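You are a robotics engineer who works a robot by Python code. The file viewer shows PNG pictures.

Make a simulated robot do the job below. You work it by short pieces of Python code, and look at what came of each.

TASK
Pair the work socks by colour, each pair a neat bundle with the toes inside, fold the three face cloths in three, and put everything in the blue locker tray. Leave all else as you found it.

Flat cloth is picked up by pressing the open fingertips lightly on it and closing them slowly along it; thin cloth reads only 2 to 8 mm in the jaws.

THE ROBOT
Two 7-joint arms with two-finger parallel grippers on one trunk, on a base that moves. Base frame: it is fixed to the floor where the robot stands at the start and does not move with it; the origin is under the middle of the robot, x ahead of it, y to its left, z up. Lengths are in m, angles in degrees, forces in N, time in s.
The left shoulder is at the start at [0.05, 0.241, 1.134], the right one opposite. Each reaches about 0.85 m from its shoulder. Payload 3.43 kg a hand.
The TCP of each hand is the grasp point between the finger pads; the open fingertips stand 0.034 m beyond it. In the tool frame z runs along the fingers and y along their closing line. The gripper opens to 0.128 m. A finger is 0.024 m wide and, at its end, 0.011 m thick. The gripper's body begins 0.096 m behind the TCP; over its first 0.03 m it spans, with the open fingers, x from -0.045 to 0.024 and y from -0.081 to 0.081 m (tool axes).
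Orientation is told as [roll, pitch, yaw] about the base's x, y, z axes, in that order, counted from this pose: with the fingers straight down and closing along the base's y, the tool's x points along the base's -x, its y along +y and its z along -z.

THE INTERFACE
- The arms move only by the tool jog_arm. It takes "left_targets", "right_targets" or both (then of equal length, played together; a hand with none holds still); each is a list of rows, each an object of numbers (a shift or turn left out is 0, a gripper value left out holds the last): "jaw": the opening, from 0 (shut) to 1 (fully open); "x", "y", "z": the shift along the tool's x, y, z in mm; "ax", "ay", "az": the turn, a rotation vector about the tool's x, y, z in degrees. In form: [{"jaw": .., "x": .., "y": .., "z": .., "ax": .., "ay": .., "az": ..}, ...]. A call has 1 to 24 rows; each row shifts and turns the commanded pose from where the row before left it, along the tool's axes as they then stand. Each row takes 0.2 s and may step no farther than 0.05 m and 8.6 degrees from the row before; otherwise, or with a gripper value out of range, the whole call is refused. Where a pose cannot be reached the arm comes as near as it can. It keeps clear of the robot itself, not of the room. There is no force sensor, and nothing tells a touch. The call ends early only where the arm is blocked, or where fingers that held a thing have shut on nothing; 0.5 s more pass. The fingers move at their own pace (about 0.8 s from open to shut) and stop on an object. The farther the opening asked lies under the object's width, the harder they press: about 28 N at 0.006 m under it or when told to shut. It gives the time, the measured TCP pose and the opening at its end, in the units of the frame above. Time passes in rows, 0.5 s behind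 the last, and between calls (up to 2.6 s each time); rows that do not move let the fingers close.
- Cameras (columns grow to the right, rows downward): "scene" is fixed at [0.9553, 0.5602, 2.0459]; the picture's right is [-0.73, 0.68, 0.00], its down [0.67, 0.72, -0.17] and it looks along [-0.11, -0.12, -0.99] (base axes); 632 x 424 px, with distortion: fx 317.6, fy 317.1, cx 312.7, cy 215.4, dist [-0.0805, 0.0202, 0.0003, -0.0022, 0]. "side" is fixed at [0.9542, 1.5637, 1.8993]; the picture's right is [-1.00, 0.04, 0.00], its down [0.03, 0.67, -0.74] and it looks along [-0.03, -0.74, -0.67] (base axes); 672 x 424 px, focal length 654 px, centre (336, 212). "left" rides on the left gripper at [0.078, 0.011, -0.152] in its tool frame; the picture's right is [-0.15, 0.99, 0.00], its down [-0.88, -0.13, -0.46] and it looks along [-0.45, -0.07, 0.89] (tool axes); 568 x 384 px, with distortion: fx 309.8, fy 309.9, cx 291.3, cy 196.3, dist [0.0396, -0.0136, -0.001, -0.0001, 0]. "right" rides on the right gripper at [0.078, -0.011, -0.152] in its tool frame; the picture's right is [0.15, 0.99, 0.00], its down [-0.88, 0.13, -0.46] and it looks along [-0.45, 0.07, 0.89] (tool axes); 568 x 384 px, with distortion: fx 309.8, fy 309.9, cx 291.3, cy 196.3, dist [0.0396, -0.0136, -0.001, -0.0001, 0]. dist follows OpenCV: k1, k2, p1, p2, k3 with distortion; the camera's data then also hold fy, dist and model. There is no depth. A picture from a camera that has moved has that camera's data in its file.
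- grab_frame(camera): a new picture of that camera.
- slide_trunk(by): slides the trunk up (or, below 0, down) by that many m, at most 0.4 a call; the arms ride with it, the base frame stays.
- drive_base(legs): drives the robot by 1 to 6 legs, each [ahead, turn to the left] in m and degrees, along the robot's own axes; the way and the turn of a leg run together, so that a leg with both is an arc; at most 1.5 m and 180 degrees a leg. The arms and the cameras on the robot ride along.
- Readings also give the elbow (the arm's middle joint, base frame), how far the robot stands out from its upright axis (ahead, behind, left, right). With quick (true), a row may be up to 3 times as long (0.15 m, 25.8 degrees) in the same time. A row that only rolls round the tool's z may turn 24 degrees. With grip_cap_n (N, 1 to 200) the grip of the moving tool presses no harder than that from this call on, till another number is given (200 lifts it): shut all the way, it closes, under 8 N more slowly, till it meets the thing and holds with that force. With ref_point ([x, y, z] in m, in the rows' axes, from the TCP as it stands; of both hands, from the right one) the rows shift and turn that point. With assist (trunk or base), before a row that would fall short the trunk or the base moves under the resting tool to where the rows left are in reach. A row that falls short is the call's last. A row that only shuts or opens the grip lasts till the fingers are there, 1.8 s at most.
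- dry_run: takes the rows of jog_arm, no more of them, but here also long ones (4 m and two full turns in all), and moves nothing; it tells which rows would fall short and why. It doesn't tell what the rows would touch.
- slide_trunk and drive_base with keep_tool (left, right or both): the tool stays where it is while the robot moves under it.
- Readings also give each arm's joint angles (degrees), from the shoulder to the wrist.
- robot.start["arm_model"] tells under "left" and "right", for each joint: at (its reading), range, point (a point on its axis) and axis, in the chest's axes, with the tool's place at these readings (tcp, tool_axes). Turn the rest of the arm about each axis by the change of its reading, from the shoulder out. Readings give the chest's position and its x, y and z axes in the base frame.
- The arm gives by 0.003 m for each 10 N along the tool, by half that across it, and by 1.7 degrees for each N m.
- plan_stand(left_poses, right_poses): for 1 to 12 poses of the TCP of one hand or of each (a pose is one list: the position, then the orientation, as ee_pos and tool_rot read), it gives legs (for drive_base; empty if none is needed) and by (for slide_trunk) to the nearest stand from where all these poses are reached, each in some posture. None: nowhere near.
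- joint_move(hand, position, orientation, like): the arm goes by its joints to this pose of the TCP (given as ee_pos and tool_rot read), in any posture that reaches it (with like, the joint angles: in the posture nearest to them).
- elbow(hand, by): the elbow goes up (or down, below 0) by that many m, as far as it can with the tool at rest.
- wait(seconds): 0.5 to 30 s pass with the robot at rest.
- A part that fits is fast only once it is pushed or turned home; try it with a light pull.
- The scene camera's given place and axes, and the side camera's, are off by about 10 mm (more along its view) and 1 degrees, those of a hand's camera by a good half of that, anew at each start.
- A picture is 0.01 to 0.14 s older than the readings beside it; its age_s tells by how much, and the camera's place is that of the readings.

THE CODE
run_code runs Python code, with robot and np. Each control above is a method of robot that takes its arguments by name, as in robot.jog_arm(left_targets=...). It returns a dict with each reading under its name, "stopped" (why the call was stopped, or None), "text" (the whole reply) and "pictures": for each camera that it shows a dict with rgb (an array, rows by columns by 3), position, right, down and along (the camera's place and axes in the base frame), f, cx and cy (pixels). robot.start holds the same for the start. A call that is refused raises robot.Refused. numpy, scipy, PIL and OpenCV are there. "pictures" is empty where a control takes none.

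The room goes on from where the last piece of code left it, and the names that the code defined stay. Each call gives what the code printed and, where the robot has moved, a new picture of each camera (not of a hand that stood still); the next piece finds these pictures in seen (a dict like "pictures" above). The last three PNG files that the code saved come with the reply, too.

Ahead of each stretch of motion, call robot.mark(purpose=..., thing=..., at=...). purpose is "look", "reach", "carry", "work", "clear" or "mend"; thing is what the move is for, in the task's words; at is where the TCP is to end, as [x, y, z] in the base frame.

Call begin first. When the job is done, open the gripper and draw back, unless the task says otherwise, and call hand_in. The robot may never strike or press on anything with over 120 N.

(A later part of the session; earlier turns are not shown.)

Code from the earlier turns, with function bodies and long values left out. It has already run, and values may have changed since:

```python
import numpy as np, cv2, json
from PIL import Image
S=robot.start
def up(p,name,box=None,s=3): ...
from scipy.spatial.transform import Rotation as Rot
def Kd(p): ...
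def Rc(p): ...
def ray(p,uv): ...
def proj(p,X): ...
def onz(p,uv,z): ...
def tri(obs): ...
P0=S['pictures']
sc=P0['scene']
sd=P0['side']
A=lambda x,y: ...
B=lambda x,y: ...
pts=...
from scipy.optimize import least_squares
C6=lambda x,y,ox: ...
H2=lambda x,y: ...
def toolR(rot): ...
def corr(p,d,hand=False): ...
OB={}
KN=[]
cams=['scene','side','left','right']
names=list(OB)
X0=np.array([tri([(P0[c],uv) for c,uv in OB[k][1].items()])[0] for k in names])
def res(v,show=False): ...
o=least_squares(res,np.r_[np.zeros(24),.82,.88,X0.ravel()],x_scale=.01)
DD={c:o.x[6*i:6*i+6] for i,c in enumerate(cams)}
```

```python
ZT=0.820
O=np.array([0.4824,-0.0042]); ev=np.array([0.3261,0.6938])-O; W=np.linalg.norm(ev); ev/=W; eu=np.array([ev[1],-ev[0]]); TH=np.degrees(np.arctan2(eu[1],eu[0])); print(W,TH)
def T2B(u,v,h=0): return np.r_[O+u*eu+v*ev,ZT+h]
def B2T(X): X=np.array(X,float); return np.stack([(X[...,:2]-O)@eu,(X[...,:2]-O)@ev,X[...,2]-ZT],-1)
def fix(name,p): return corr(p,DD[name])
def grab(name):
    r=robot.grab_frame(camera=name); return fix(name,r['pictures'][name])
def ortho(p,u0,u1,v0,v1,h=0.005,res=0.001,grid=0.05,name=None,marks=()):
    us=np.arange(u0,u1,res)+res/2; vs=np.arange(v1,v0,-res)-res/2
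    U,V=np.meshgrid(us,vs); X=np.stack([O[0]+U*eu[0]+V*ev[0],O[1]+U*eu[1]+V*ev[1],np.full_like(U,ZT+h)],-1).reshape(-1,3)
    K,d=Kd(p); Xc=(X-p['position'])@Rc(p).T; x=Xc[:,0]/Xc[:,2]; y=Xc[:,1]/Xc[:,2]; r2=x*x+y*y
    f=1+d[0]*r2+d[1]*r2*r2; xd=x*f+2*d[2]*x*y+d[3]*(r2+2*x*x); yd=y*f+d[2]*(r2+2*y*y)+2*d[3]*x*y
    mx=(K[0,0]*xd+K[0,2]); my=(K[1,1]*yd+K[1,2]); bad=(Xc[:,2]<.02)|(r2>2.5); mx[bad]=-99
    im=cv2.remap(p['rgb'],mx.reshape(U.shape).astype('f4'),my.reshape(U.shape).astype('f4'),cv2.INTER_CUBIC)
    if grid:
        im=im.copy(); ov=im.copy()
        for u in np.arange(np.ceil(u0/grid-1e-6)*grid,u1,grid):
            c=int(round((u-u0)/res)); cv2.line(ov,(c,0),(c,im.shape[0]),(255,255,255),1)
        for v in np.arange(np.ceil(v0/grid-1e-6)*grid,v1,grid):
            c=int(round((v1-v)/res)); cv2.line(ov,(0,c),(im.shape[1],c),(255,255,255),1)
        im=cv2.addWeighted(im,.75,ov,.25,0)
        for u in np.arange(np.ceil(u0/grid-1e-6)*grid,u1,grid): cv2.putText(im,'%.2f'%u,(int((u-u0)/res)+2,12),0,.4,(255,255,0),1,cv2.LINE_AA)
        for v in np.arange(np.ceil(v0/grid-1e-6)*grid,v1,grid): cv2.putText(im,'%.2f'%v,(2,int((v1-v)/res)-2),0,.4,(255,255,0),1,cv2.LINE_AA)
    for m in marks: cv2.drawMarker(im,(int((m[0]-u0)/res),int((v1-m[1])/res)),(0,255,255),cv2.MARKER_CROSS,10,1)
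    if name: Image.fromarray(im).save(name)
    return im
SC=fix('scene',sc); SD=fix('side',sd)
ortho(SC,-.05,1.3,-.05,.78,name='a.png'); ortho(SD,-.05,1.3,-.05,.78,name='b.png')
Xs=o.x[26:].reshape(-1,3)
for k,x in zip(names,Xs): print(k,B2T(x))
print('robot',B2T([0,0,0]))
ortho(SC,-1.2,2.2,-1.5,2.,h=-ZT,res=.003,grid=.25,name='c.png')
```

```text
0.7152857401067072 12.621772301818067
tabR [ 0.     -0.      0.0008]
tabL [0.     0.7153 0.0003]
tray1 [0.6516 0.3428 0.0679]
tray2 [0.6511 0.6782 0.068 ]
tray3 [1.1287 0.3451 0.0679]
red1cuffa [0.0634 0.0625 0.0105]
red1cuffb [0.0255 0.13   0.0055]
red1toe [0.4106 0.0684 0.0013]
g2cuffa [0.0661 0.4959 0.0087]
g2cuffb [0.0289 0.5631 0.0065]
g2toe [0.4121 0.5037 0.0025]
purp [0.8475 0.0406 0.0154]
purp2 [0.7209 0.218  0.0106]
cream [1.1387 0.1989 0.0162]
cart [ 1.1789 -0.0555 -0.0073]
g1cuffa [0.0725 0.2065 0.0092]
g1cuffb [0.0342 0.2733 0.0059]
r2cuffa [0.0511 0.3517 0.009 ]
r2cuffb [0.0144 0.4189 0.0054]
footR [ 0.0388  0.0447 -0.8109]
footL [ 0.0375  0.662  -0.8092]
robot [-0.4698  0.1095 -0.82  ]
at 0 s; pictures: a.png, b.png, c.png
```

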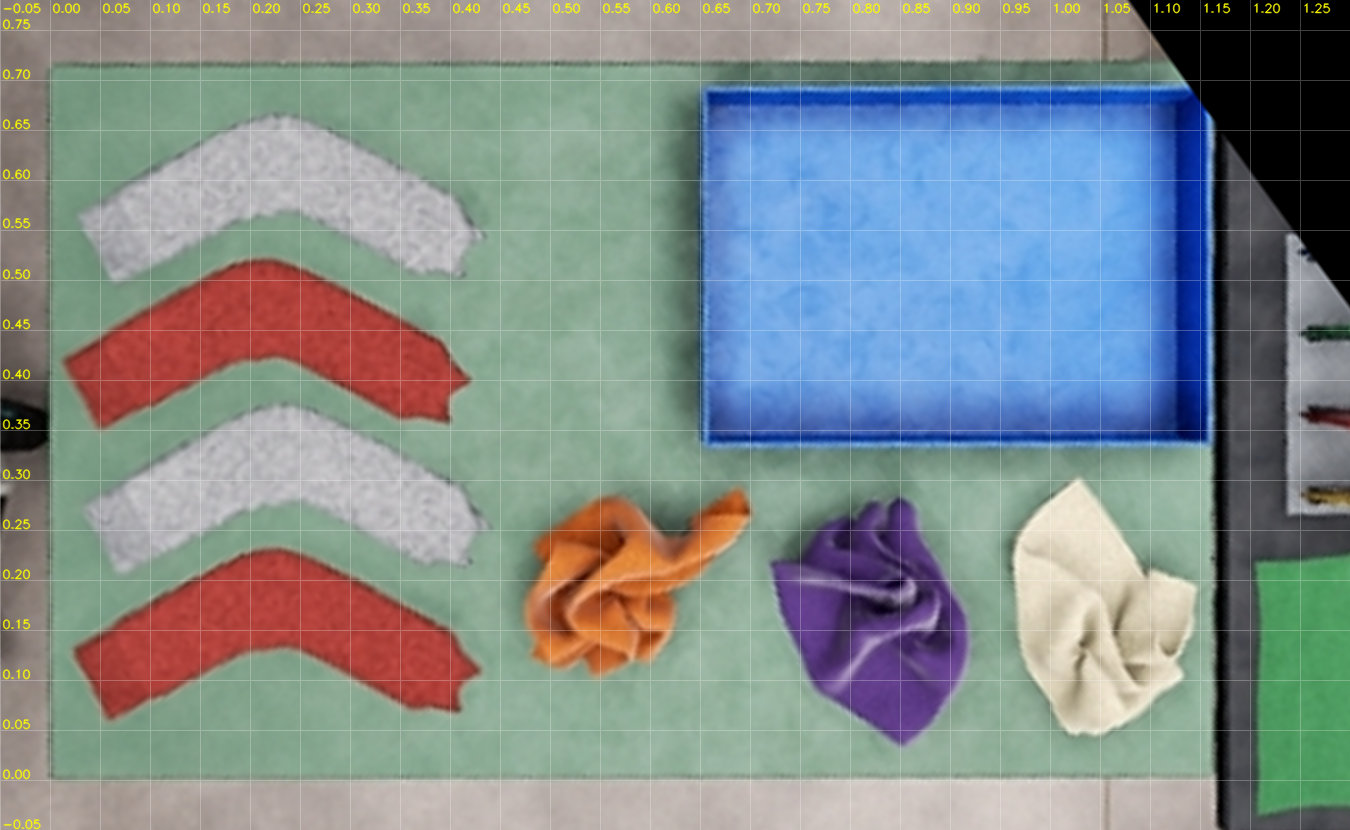

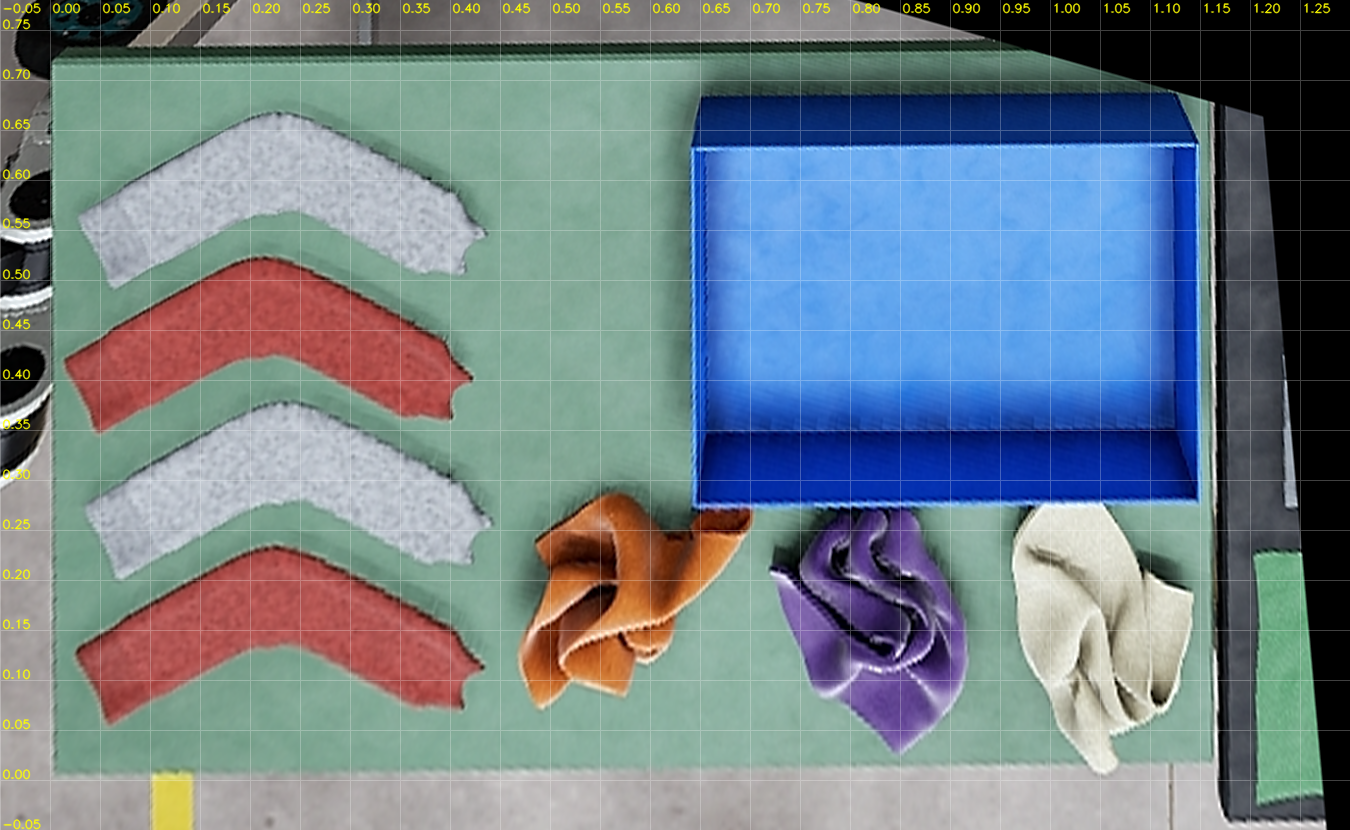

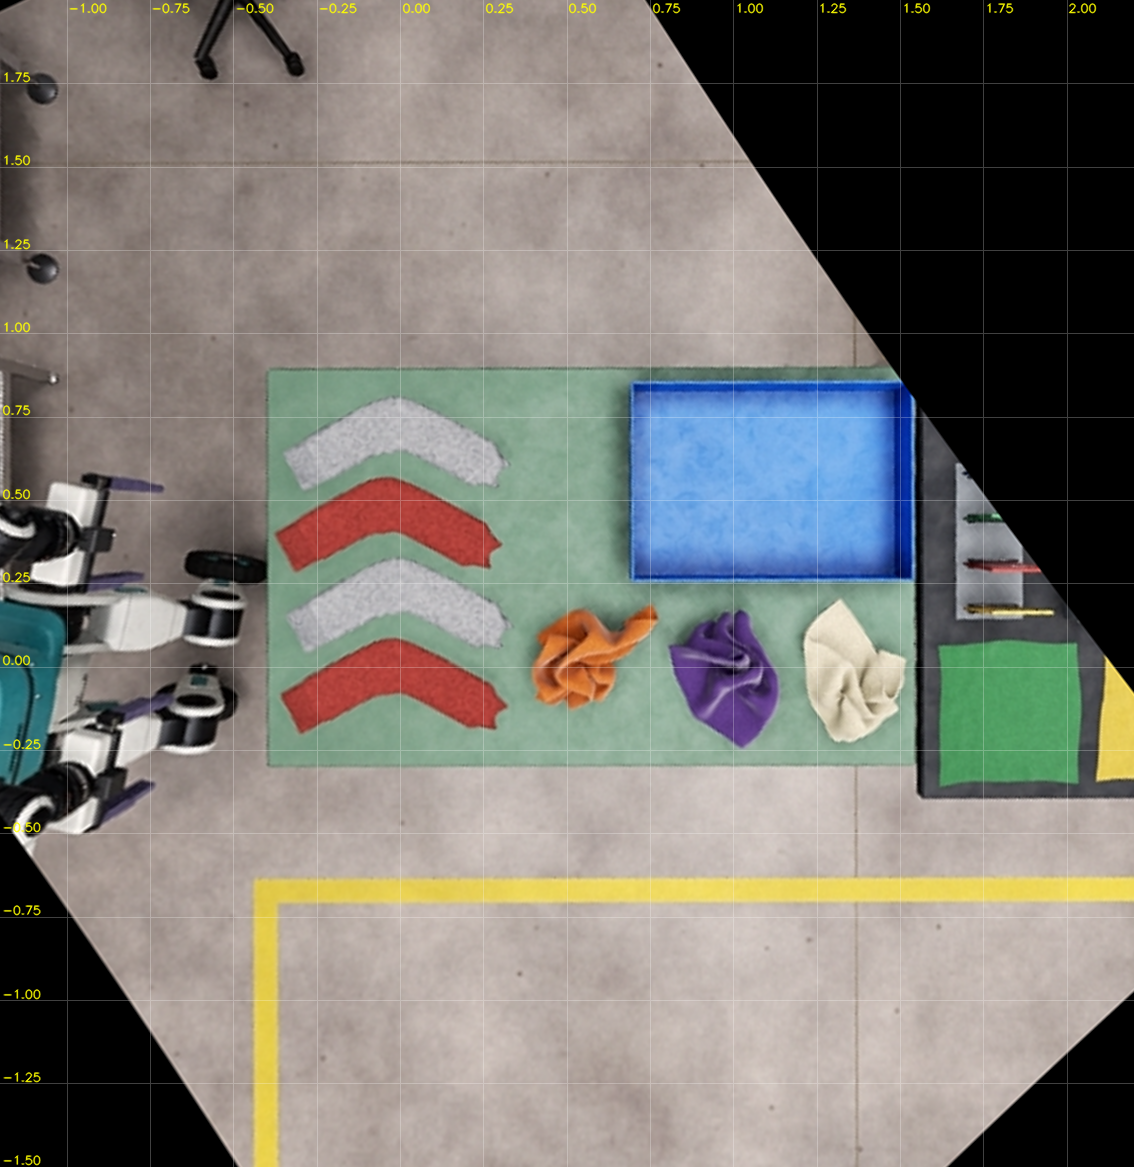

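```python
up(sc,'a.png',(320,0,470,140),8)
up(sd,'b.png',(500,0,672,424),4)
def wire(p,X,box,s,name,lab=None):
    im=np.array(Image.fromarray(p['rgb']).crop(box).resize(((box[2]-box[0])*s,(box[3]-box[1])*s),Image.LANCZOS))
    for i,q in enumerate((proj(p,X)+.5-box[:2])*s):
        cv2.circle(im,tuple(int(a) for a in q),3,(255,0,255),-1)
        if lab: cv2.putText(im,lab[i],(int(q[0])+4,int(q[1])),0,.4,(255,255,0),1,cv2.LINE_AA)
    Image.fromarray(im).save(name)
print(tri([(SC,C6(685,300,290)),(SD,C6(945,925,480))]))
print(tri([(SC,C6(645,230,290)),(SD,C6(1013,657,480))]))
print('wheel hub',tri([(SC,C6(605,735,290)),(SD,B(1808,678))]))
print('knee L',tri([(SC,C6(545,665,290)),(SD,B(1738,475))]))
print('knee R',tri([(SC,C6(345,480,290)),(SD,B(1654,314))]))
```

```text
(array([0.0181, 0.1289, 0.7815]), [array([-0.2,  0.2]), array([ 0.3, -0.2])])
(array([0.0508, 0.1112, 0.9041]), [array([ 5.8, -5.5]), array([-11.6,   4.8])])
wheel hub (array([-0.0236,  0.2219,  0.1204]), [array([ 0.6, -0.6]), array([-1.6,  0.4])])
knee L (array([0.1222, 0.189 , 0.4243]), [array([ 0.8, -0.7]), array([-1.8,  0.5])])
knee R (array([ 0.1261, -0.0761,  0.4154]), [array([ 0.5, -0.5]), array([-1.2,  0.4])])
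at 0 s; pictures: a.png, b.png
```

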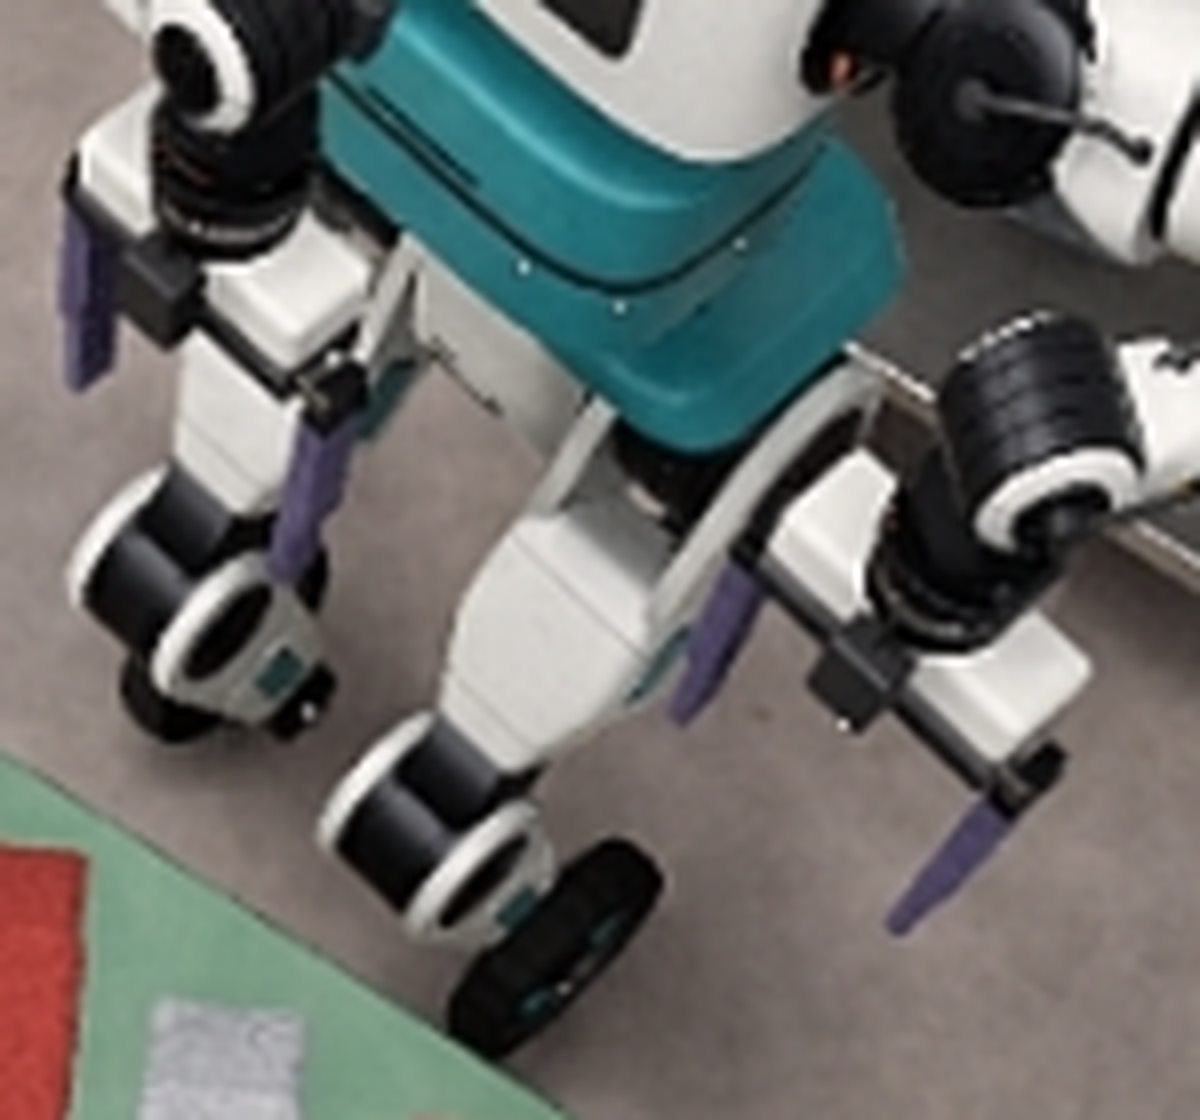

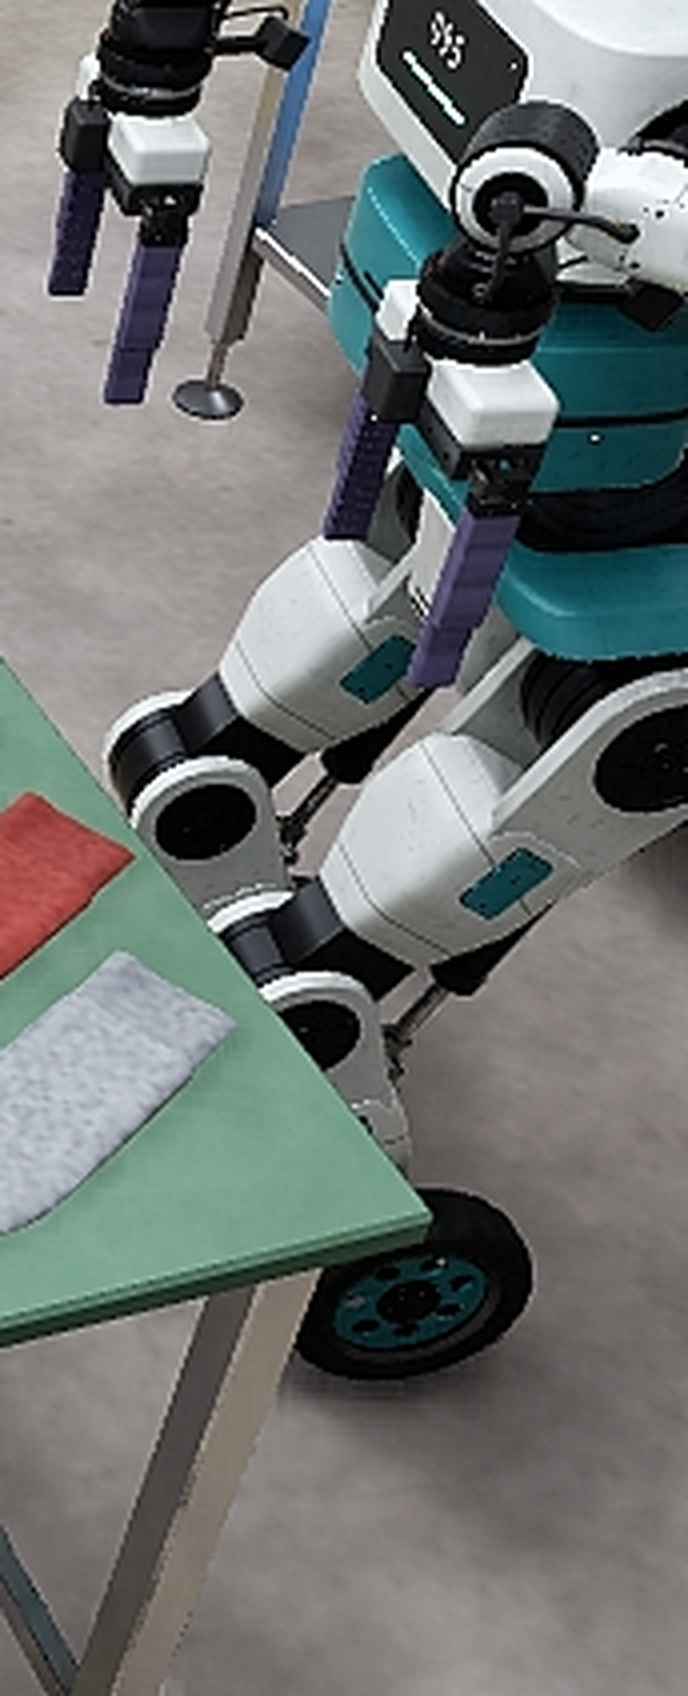

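```python
from scipy.spatial.transform import Slerp
ST=dict(S)
def upd(r):
    global ST
    ST.update({k:v for k,v in r.items() if k!='pictures'})
    if r.get('stopped'): print('STOPPED:',r['stopped'])
    return r
RT=Rot.from_euler('z',TH,degrees=True).as_matrix()
def basepose():
    x,y,h=ST['robot x, y, heading']; t=B2T([x,y,0]); return np.array([t[0],t[1],h-TH])
def simdrive(legs,p=None):
    u,v,h=basepose() if p is None else p
    for d,a in legs:
        n=50
        for i in range(n):
            hh=np.radians(h+a/n/2); u+=d/n*np.cos(hh); v+=d/n*np.sin(hh); h+=a/n
        print('  ->',round(u,3),round(v,3),round(h,1))
    return u,v,h
def pose(h): return np.array(ST[h+'_ee_pos'],float),toolR(ST[h+'_tool_rot'])
def tip(h):
    p,R=pose(h); return B2T(p+0.034*R[:,2])
def report():
    print('t',ST['time_s'],'base',basepose().round(3),'chest z',ST['chest position'][2],'out',ST['stands out'])
    for h in('left','right'):
        p,R=pose(h); print(h,'tip',tip(h).round(4),'z',(RT.T@R[:,2]).round(2),'y',(RT.T@R[:,1]).round(2),'w',ST[h+'_grip_width'],'q',ST[h+'_joint angles'],'elb',B2T(ST[h+'_elbow']).round(2))
legs=[[0,-62],[0.50,0],[0.945,164.7]]
e=simdrive(legs)
robot.mark(purpose='reach',thing='work socks',at=list(T2B(0.24,0.08,0.19)))
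r=upd(robot.drive_base(legs=legs)); print(r['text']); report()
```

```text
-> -0.467 0.107 -74.7
  -> -0.335 -0.376 -74.7
  -> 0.311 -0.289 90.0
time_s: 12.2
left_ee_pos: [0.4289, -0.0118, 1.0243]
left_tool_rot: [-0.1, -0.1, 99.8]
left_grip_width: 0.128
left_joint angles: [25.8, 107.5, -7.3, 127.2, 114.4, -95.2, 33.3]
left_elbow: [0.326, -0.293, 1.224]
right_ee_pos: [0.7317, 0.12, 1.0073]
right_tool_rot: [0.0, 0.0, 99.7]
right_grip_width: 0.128
right_joint angles: [108.1, 2.0, -89.0, 91.1, -71.9, 91.2, -90.5]
right_elbow: [1.031, 0.149, 1.231]
trunk travel left (down, up): [-0.305, 0.096]
robot x, y, heading: [0.8607, -0.2311, 99.9]
stands out: [0.42, 0.28, 0.61, 0.3]
chest position: [0.8607, -0.23, 1.1339]
chest axes: [[-0.1688, 0.9856, -0.0004], [-0.9856, -0.1688, 0.0], [-0.0001, 0.0003, 1.0]]
cut short: leg 3
t 12.2 base [ 0.32  -0.304 87.278] chest z 1.1339 out [0.42, 0.28, 0.61, 0.3]
left tip [-0.0538  0.0043  0.1703] z [ 0.  0. -1.] y [-1.    0.05 -0.  ] w 0.128 q [25.8, 107.5, -7.3, 127.2, 114.4, -95.2, 33.3] elb [-0.22 -0.25  0.4 ]
right tip [0.2704 0.0667 0.1533] z [ 0.  0. -1.] y [-1.    0.05  0.  ] w 0.128 q [108.1, 2.0, -89.0, 91.1, -71.9, 91.2, -90.5] elb [0.57 0.03 0.41]
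at 12 s; pictures: scene, right, left, side
```

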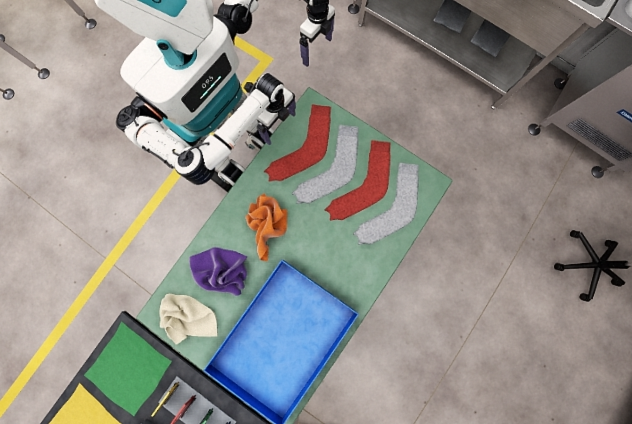

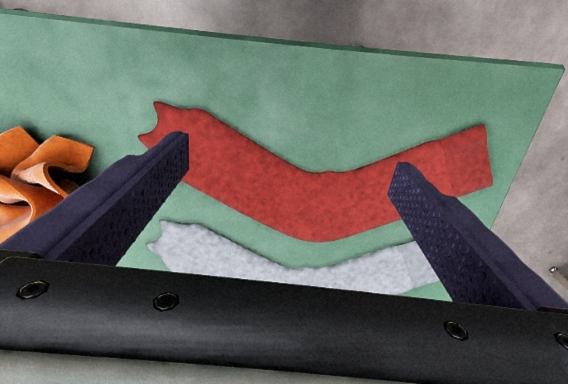

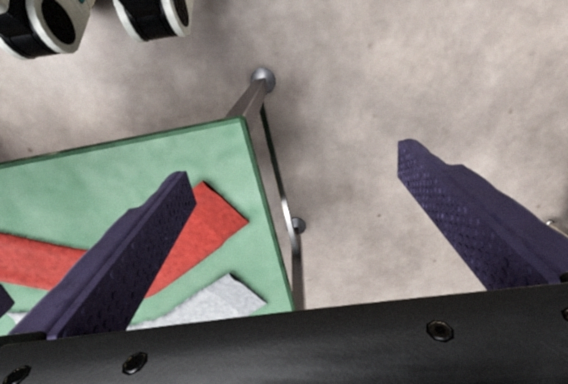

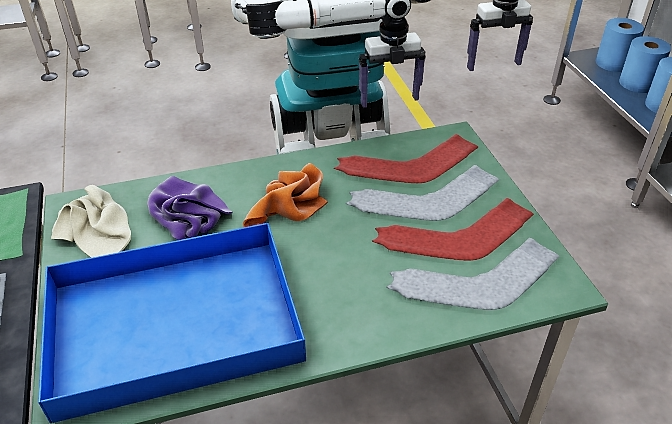

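```python
PR1=seen['right'];PL1=seen['left']
ortho(fix('right',PR1),-.05,.7,-.05,.35,res=.0006,name='a.png')
up(seen['side'],'b.png',(220,0,460,190),5)
up(seen['scene'],'c.png',(100,0,340,220),5)
AM=S['arm_model']
def fk(h,q,full=False):
    m=AM[h]; T=np.eye(4); pts_=[]
    for i in range(7):
        a=np.array(m['axis'][i]);a=a/np.linalg.norm(a);p=np.array(m['point'][i]); pts_.append(T[:3,:3]@p+T[:3,3])
        R=Rot.from_rotvec(a*np.radians(q[i]-m['at'][i])).as_matrix(); M=np.eye(4);M[:3,:3]=R;M[:3,3]=p-R@p; T=T@M
    p=T[:3,:3]@m['tcp']+T[:3,3]; R=T[:3,:3]@np.array(m['tool_axes']).T
    return (p,R,pts_) if full else (p,R)
for e in (2,10,20,30,60,90,120,144):
    q=list(AM['right']['at']);q[3]=e; p,R,P=fk('right',q,True); print(e,np.linalg.norm(P[5]-P[1]).round(3),end='; ')
print(np.linalg.norm(p-P[5]))
print(B2T(onz(fix('left',PL1),[(243,120),(263,78)],0)),B2T(onz(fix('left',PL1),[(243,120)],ZT)),B2T(onz(fix('right',PR1),[(565,69)],ZT)))
```

```text
2 0.611; 10 0.611; 20 0.608; 30 0.6; 60 0.548; 90 0.46; 120 0.34; 144 0.227; 0.23600010593217963
[[ 0.1619  0.1642 -0.82  ]
 [ 0.053   0.0355 -0.82  ]] [[ 0.0009 -0.0004  0.    ]] [[0.001  0.0004 0.    ]]
at 12 s; pictures: a.png, b.png, c.png
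```

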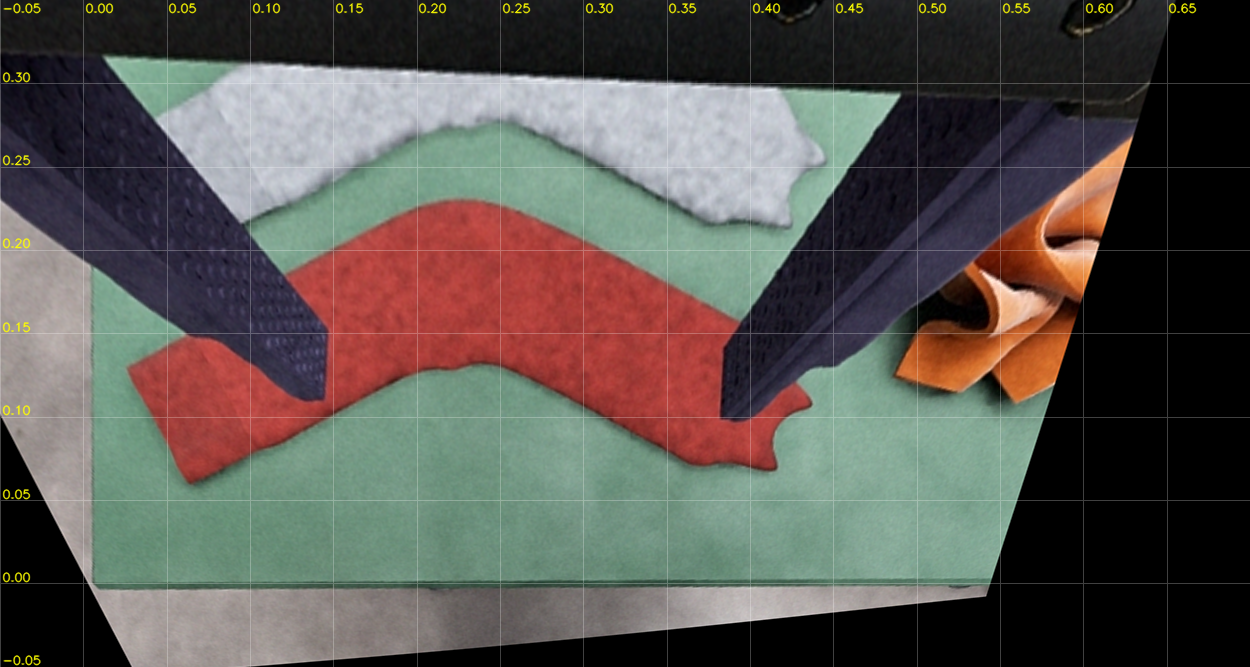

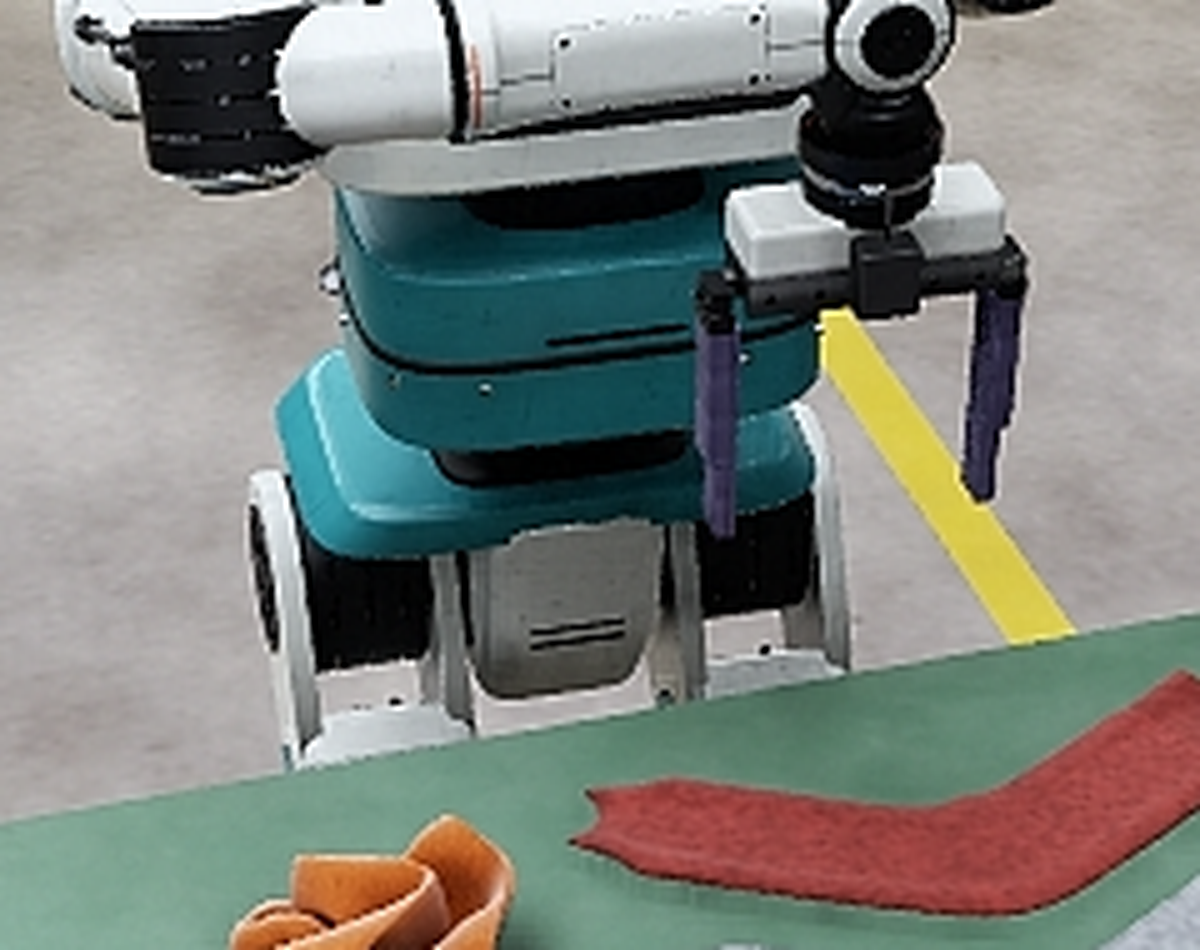

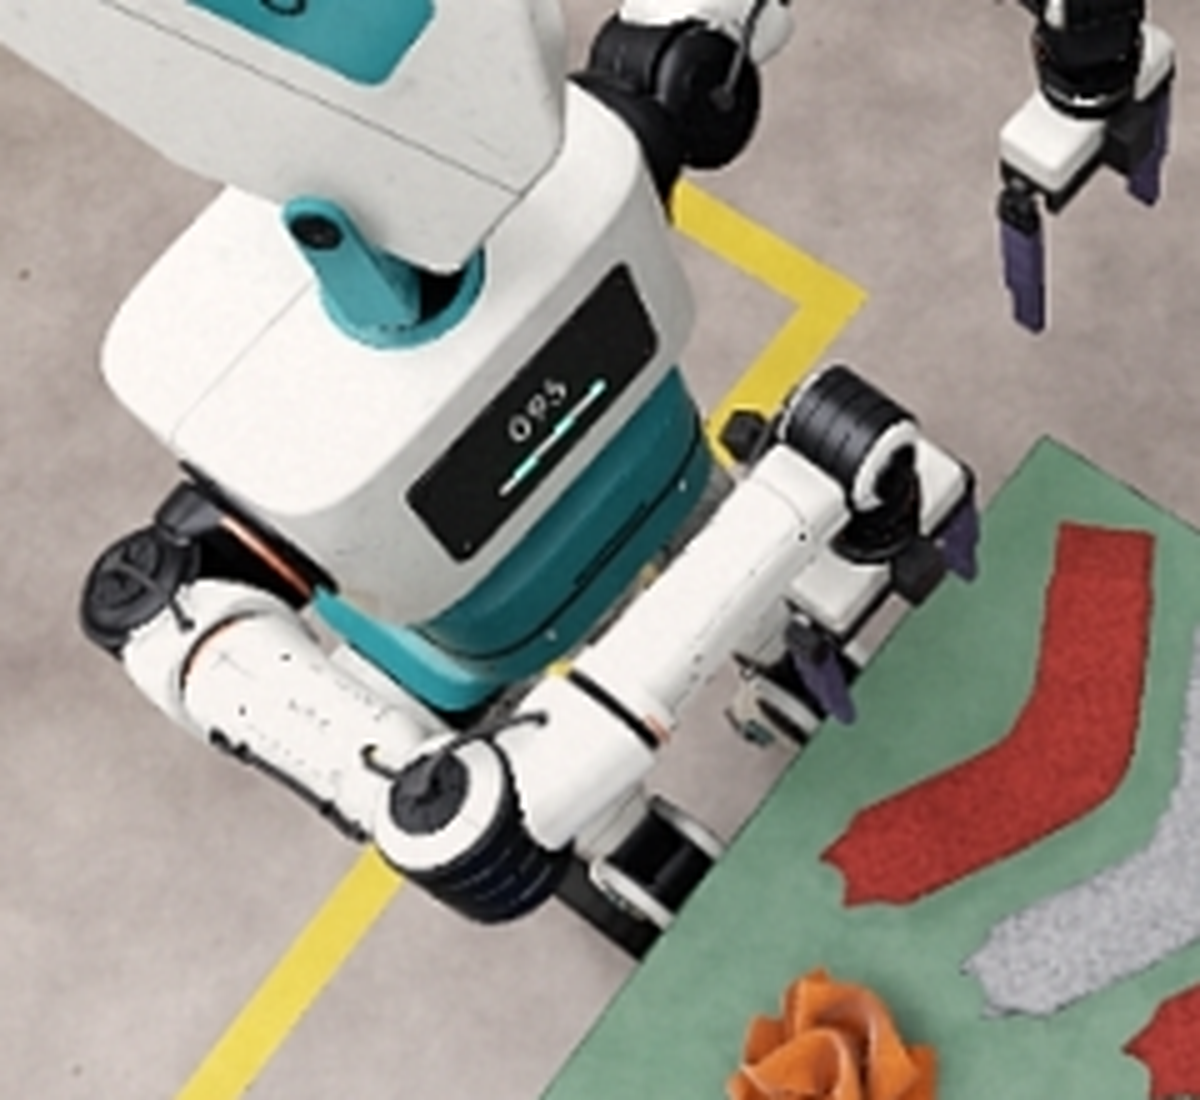

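```python
a5=lambda x,y:(100+x/5-.5,y/5-.5); b5=lambda x,y:(220+x/5-.5,y/5-.5)
for a,b in[((552,634),(486,388)),((683,486),(744,358)),((575,585),(547,345))]:
    X,e=tri([(SC,a5(*a)),(SD,b5(*b))]); print(B2T(X),e)
# orientation in table axes: yaw 0 = facing +v, closing along u; tilt>0 leans the fingers forward (about the closing line); roll>0 leans them to the left
def ori(yaw=0,tilt=0,roll=0):
    return (Rot.from_euler('z',TH+90+yaw,degrees=True)*Rot.from_euler('y',-tilt,degrees=True)*Rot.from_euler('x',roll,degrees=True)).as_matrix()@np.diag([-1.,1,-1])
def W_(u,v,h,yaw=0,tilt=0,roll=0,w=None,R=None):
    "waypoint for the fingertips' middle"
    R=ori(yaw,tilt,roll) if R is None else R
    return (T2B(u,v,h),R,w)
CMD={h:pose(h) for h in('left','right')}; JAW={'left':0.128,'right':0.128}
def here(h,du=0,dv=0,dh=0,w=None,R=None):
    p,R0=CMD[h]; return (p+0.034*R0[:,2]+RT@[du,dv,dh],R0 if R is None else R,w)
def sync():
    for h in('left','right'): CMD[h]=pose(h)
def expand(h,segs):
    "segs: list of (waypoint, nrows[, via]) -> list of (tip,R,w) per row; via = bezier control point(s) in table axes"
    p,R,_=here(h); w=JAW[h]; out=[]
    for s in segs:
        (p1,R1,w1),n=s[0] if s[0] is not None else (p,R,None),s[1]
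        ctrl=[p]+[T2B(*c) for c in (s[2] if len(s)>2 else [])]+[p1]
        rv=Rot.from_matrix(R.T@R1).as_rotvec()
        def bz(t):
            c=[np.array(x) for x in ctrl]
            while len(c)>1:c=[a+(b-a)*t for a,b in zip(c,c[1:])]
            return c[0]
        ts=np.linspace(0,1,101); L=np.r_[0,np.cumsum([np.linalg.norm(bz(b)-bz(a)) for a,b in zip(ts,ts[1:])])]
        for i in range(1,n+1):
            f=i/n; t=np.interp(f*L[-1],L,ts) if L[-1]>1e-5 else f
            out.append((bz(t),R@Rot.from_rotvec(rv*f).as_matrix(),None if w1 is None else w+(w1-w)*f))
        p,R=p1,R1
        if w1 is not None:w=w1
    return out
def torows(h,path):
    p,R=CMD[h]; rows=[]
    for t,R1,w in path:
        p1=t-0.034*R1[:,2]; d=R.T@(p1-p)*1000; a=np.degrees(Rot.from_matrix(R.T@R1).as_rotvec())
        row=dict(zip(('x','y','z','ax','ay','az'),[round(float(x),3) for x in np.r_[d,a]]))
        if w is not None: row['jaw']=float(np.clip(w/0.128,0,1))
        rows.append(row); p,R=p1,R1
    return rows
def tcp_at(wp): return [round(float(x),4) for x in wp[0]-0.034*wp[1][:,2]]
def go(L=None,R=None,dry=False,mark=None,**kw):
    P={h:expand(h,s) for h,s in(('left',L),('right',R)) if s}
    n=max(len(p) for p in P.values())
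    for h in P: P[h]+= [(P[h][-1][0],P[h][-1][1],None)]*(n-len(P[h]))
    rows={h:torows(h,P[h]) for h in P}
    mx=max(np.linalg.norm([r['x'],r['y'],r['z']]) for h in rows for r in rows[h]); ma=max(np.linalg.norm([r['ax'],r['ay'],r['az']]) for h in rows for r in rows[h])
    print('rows',n,'max step %.0f mm %.1f deg'%(mx,ma))
    if dry:
        k=int(np.ceil(n/24)); rr={h+'_targets':torows(h,P[h][::-1][::k][::-1]) for h in P}
        r=robot.dry_run(**rr); print(r['text']); return r
    if not kw.get('quick'): assert mx<=50 and ma<=8.6,'step too long'
    if mark: robot.mark(purpose=mark[0],thing=mark[1],at=tcp_at(P[list(P)[-1]][-1]))
    k=int(np.ceil(n/24)); m=int(np.ceil(n/k))
    for i in range(0,n,m):
        r=upd(robot.jog_arm(**{h+'_targets':rows[h][i:i+m] for h in P},**kw))
        j=min(i+m,n)-1; bad=bool(r.get('stopped'))
        for h in P:
            t,R1,_=P[h][j]; CMD[h]=(t-0.034*R1[:,2],R1)
            ws=[x[2] for x in P[h][:j+1] if x[2] is not None]
            if ws: JAW[h]=ws[-1]
            p,Rm=pose(h); e=RT.T@(p-CMD[h][0]); ea=np.degrees(Rot.from_matrix(Rm.T@R1).magnitude())
            print(' ',h,'tip',tip(h).round(4),'err mm',(e*1000).round(1),'deg %.1f'%ea,'w',ST[h+'_grip_width'])
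            if np.linalg.norm(e)>0.012 or ea>4: bad=True
        if bad: print(r['text']); sync(); raise RuntimeError('off the path')
    return r
def drive(legs,**kw):
    r=upd(robot.drive_base(legs=legs,**kw)); sync(); print([l for l in r['text'].split('\n') if ':' not in l or l.split(':')[0] not in S]); report(); return r
def trunk(by,**kw):
    r=upd(robot.slide_trunk(by=by,**kw)); sync(); report(); return r
def pl(wp):
    p=wp[0]-0.034*wp[1][:,2]; return list(map(float,np.r_[p,Rot.from_matrix(wp[1]@np.diag([-1.,1,-1])).as_euler('xyz',degrees=True)]))
def reach(h,wp,base=None,cz=None):
    u,v,hd=basepose() if base is None else base; c,s=np.cos(np.radians(hd)),np.sin(np.radians(hd)); sg=1 if h=='left' else -1
    sh=T2B(u+.05*c-sg*.241*s,v+.05*s+sg*.241*c,(ST['chest position'][2] if cz is None else cz)-ZT)
    return round(float(np.linalg.norm(wp[0]-0.27*wp[1][:,2]-sh)),3)
for vb in(-.15,-.17,-.19):
  for tl in(0,15,25):
    b=(.32,vb,90); print(vb,tl,[ (reach('left',W_(.095,v,0,0,tl),b),reach('right',W_(.36,v,0,0,tl),b)) for v in(.14,.43,.575)])
ortho(SD,0,.47,.03,.7,res=.0005,name='a.png',grid=.02)
```

```text
[ 0.4014 -0.1728  0.1127] [array([-0.3,  0.3]), array([ 0.5, -0. ])]
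[ 0.2482 -0.1649  0.1125] [array([-0.4,  0.4]), array([ 0.8, -0.1])]
[ 0.3653 -0.1699  0.1363] [array([-0.4,  0.4]), array([ 0.7, -0.1])]
-0.15 0 [(0.245, 0.316), (0.532, 0.569), (0.677, 0.706)]
-0.15 15 [(0.179, 0.269), (0.463, 0.505), (0.608, 0.64)]
-0.15 25 [(0.145, 0.247), (0.422, 0.467), (0.565, 0.6)]
-0.17 0 [(0.264, 0.332), (0.552, 0.587), (0.697, 0.725)]
-0.17 15 [(0.198, 0.282), (0.483, 0.523), (0.628, 0.659)]
-0.17 25 [(0.162, 0.258), (0.442, 0.485), (0.585, 0.619)]
-0.19 0 [(0.284, 0.347), (0.572, 0.606), (0.717, 0.744)]
-0.19 15 [(0.217, 0.296), (0.503, 0.542), (0.647, 0.678)]
-0.19 25 [(0.18, 0.27), (0.461, 0.503), (0.605, 0.637)]
at 12 s; pictures: a.png
```

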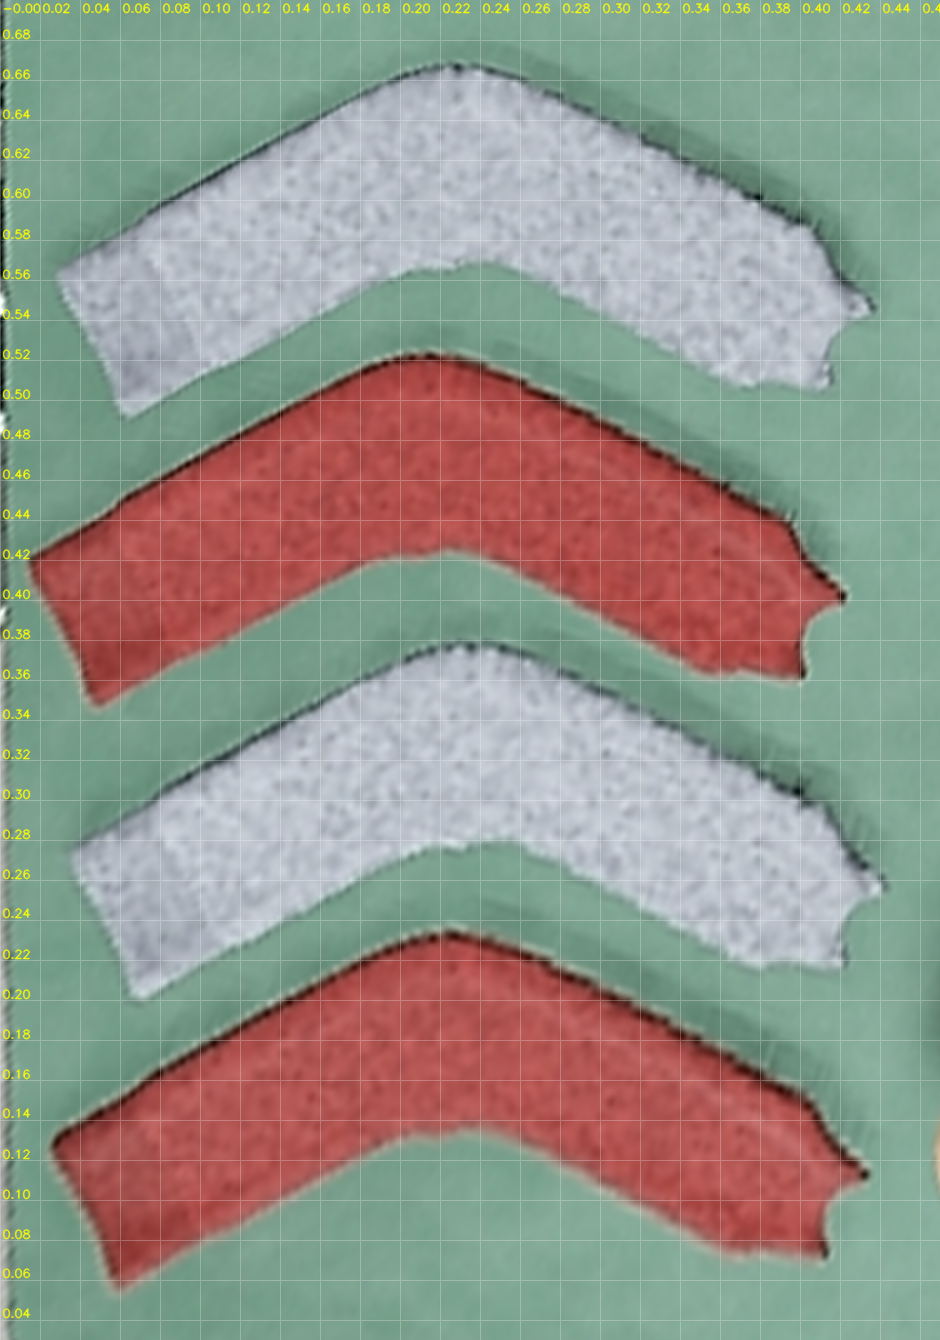

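```python
robot.mark(purpose='reach',thing='work socks',at=list(T2B(0.27,0.21,0.19)))
drive([[0.143,2.7]])
L=[(W_(.09,.431,.05,w=.04),11,[(.05,.35,.17)]),(W_(.09,.431,.003),4)]
R=[(W_(.35,.429,.05,w=.04),11,[(.34,.38,.15)]),(W_(.35,.429,.003),4)]
go(L,R,dry=True)
```

```text
[]
t 13.8 base [ 0.321 -0.161 89.678] chest z 1.1339 out [0.42, 0.28, 0.61, 0.3]
left tip [-0.0637  0.1284  0.17  ] z [ 0.  0. -1.] y [-1.  0. -0.] w 0.128 q [25.8, 107.5, -7.3, 127.2, 114.4, -95.2, 33.3] elb [-0.21 -0.13  0.4 ]
right tip [0.2571 0.206  0.1531] z [ 0.  0. -1.] y [-1.  0.  0.] w 0.128 q [108.1, 2.0, -88.9, 91.1, -71.9, 91.2, -90.4] elb [0.56 0.18 0.41]
rows 15 max step 34 mm 0.0 deg
left hand would fall short: row 10, 11, 13, 15 (row 10: joint 1, 2 at its end (1 is at the shoulder); short by 0.018 m and 0.0 degrees; another posture of the arm reaches the last pose; with assist the robot looks for a place from which the rows are in reach)
at 14 s; pictures: scene, right, left, side
```

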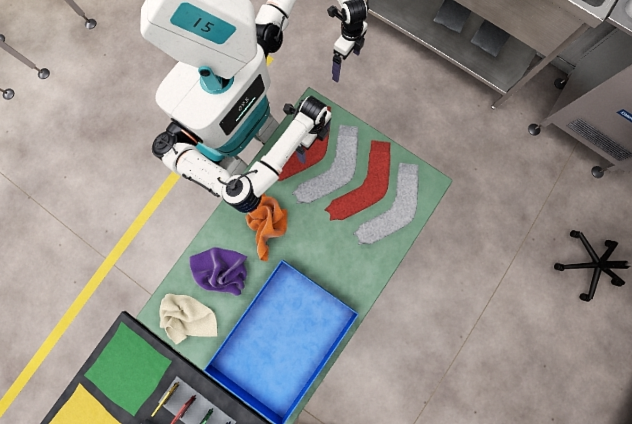

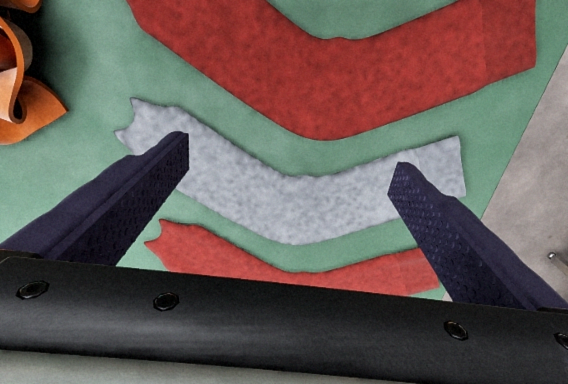

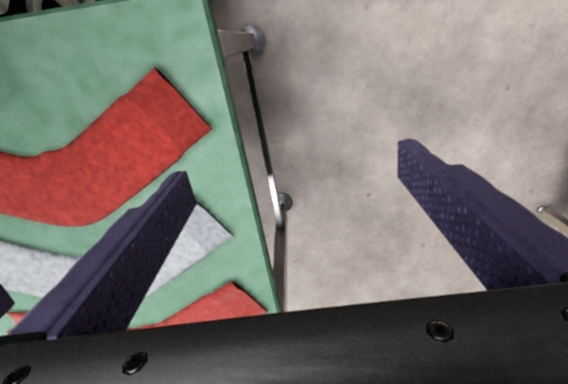

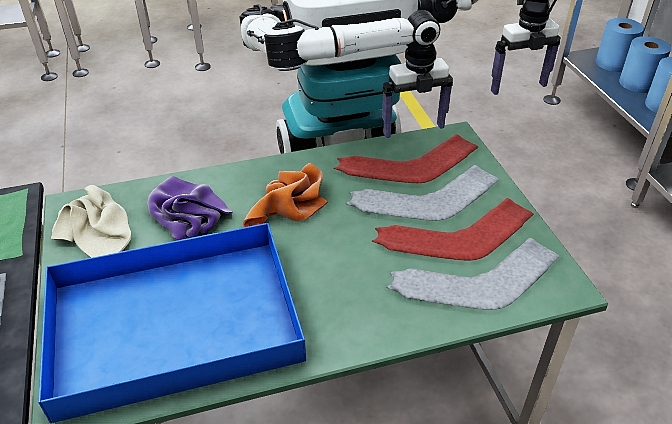

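```python
def chestT():
    return np.array(ST['chest position'],float),np.array(ST['chest axes'],float).T
def ik(h,wp,q0,wq=0.0005):
    c,Rb=chestT(); p=Rb.T@(wp[0]-0.034*wp[1][:,2]-c); R=Rb.T@wp[1]; rg=np.array(AM[h]['range']); q0=np.clip(q0,rg[:,0]+1,rg[:,1]-1)
    def f(q):
        a,b=fk(h,q); return np.r_[(a-p)*10,Rot.from_matrix(b@R.T).as_rotvec()*2,(q-q0)*wq*.2]
    s=least_squares(f,q0,bounds=(rg[:,0],rg[:,1]))
    return s.x,np.linalg.norm(s.fun[:6]),fk(h,s.x,True)[2][3]
wp=W_(.09,.40,.09)
for q0 in([80,25,60,70,60,-80,40],[80,25,60,70,-100,80,-100],[80,25,-60,70,60,80,40],[60,30,-40,70,40,-90,90],[60,30,-40,70,-140,90,-90],[100,20,-90,70,110,-90,90]):
    q,e,el=ik('left',wp,np.array(q0,float)); print(q.round(0),round(e,4),el.round(2))
print('right')
for w in (W_(.35,.40,.09),W_(.35,.429,.003)):
    q,e,el=ik('right',w,np.array(ST['right_joint angles'])); print(q.round(0),round(e,4),el.round(2))
```

```text
[  72.   28.  -49.   74.   64. -115.   34.] 0.0001 [ 0.32  0.37 -0.07]
[  72.   28.  -49.   74. -116.  115. -146.] 0.0 [ 0.32  0.37 -0.07]
[  93.    1.  -14.    2. -164.  109.  172.] 0.7087 [0.36 0.24 0.04]
[  72.   28.  -49.   74.   64. -115.   34.] 0.0 [ 0.32  0.37 -0.07]
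[  72.   28.  -49.   74. -116.  115. -146.] 0.0 [ 0.32  0.37 -0.07]
[ 99.  35. -97.  74.  97. -91.  38.] 0.0 [0.31 0.4  0.04]
right
[  99.    4.  -97.   56.  -80.   90. -129.] 0.0 [ 0.36 -0.25  0.04]
[  90.   -1. -100.   42.  -82.   83. -137.] 0.0001 [ 0.36 -0.21 -0.01]
at 14 s; pictures: none, as the robot has not moved
```

```python
FL=np.diag([-1.,-1,1])
def WL(u,v,h,yaw=0,tilt=0,roll=0,w=None): return W_(u,v,h,w=w,R=ori(yaw,tilt,roll))
def WR(u,v,h,yaw=0,tilt=0,roll=0,w=None): return W_(u,v,h,w=w,R=ori(yaw,tilt,roll)@FL)
def jm(h,wp,like):
    a=pl(wp); r=upd(robot.joint_move(hand=h,position=a[:3],orientation=a[3:],like=list(map(float,like)))); sync(); report(); return r
wp=WR(.35,.42,.11); q,e,_=ik('right',wp,np.array([100,8,-95,60,-80,90,50.])); print(q.round(0),e)
robot.mark(purpose='reach',thing='red work sock',at=tcp_at(wp)); jm('right',wp,q)
wp=WL(.09,.42,.11); q,e,_=ik('left',wp,np.array([98,25,-92,65,92,-90,35.])); print(q.round(0),e)
robot.mark(purpose='reach',thing='red work sock',at=tcp_at(wp)); jm('left',wp,q)
L=[(WL(.09,.431,.03,w=.04),5),(WL(.09,.431,.003),3)]
R=[(WR(.35,.429,.03,w=.04),5),(WR(.35,.429,.003),3)]
go(L,R,dry=True)
```

```text
[ 99.   0. -95.  46. -80.  93.  45.] 1.86964819242775e-05
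t 17.2 base [ 0.323 -0.162 89.678] chest z 1.1338 out [0.68, 0.28, 0.61, 0.29]
left tip [-0.0637  0.1285  0.1703] z [ 0.  0. -1.] y [-1.  0. -0.] w 0.128 q [25.8, 107.5, -7.3, 127.2, 114.4, -95.2, 33.3] elb [-0.21 -0.13  0.4 ]
right tip [0.35   0.4205 0.11  ] z [-0. -0. -1.] y [ 1.  0. -0.] w 0.128 q [99.9, 0.3, -96.8, 45.7, -78.2, 92.1, 44.8] elb [0.55 0.19 0.37]
[ 98.  32. -92.  66.  95. -95.  34.] 1.974981213156953e-06
t 20.6 base [ 0.323 -0.162 89.678] chest z 1.1332 out [0.68, 0.28, 0.45, 0.29]
left tip [0.0903 0.4205 0.1103] z [ 0.  0. -1.] y [-1. -0. -0.] w 0.128 q [96.4, 31.6, -88.5, 65.5, 93.0, -96.6, 34.4] elb [-0.06  0.16  0.34]
right tip [0.3498 0.4204 0.1102] z [-0. -0. -1.] y [ 1.  0. -0.] w 0.128 q [99.4, 0.3, -95.4, 45.6, -79.5, 92.7, 44.8] elb [0.55 0.19 0.36]
rows 8 max step 16 mm 0.0 deg
every row is in reach
at 21 s; pictures: scene, right, left, side
```

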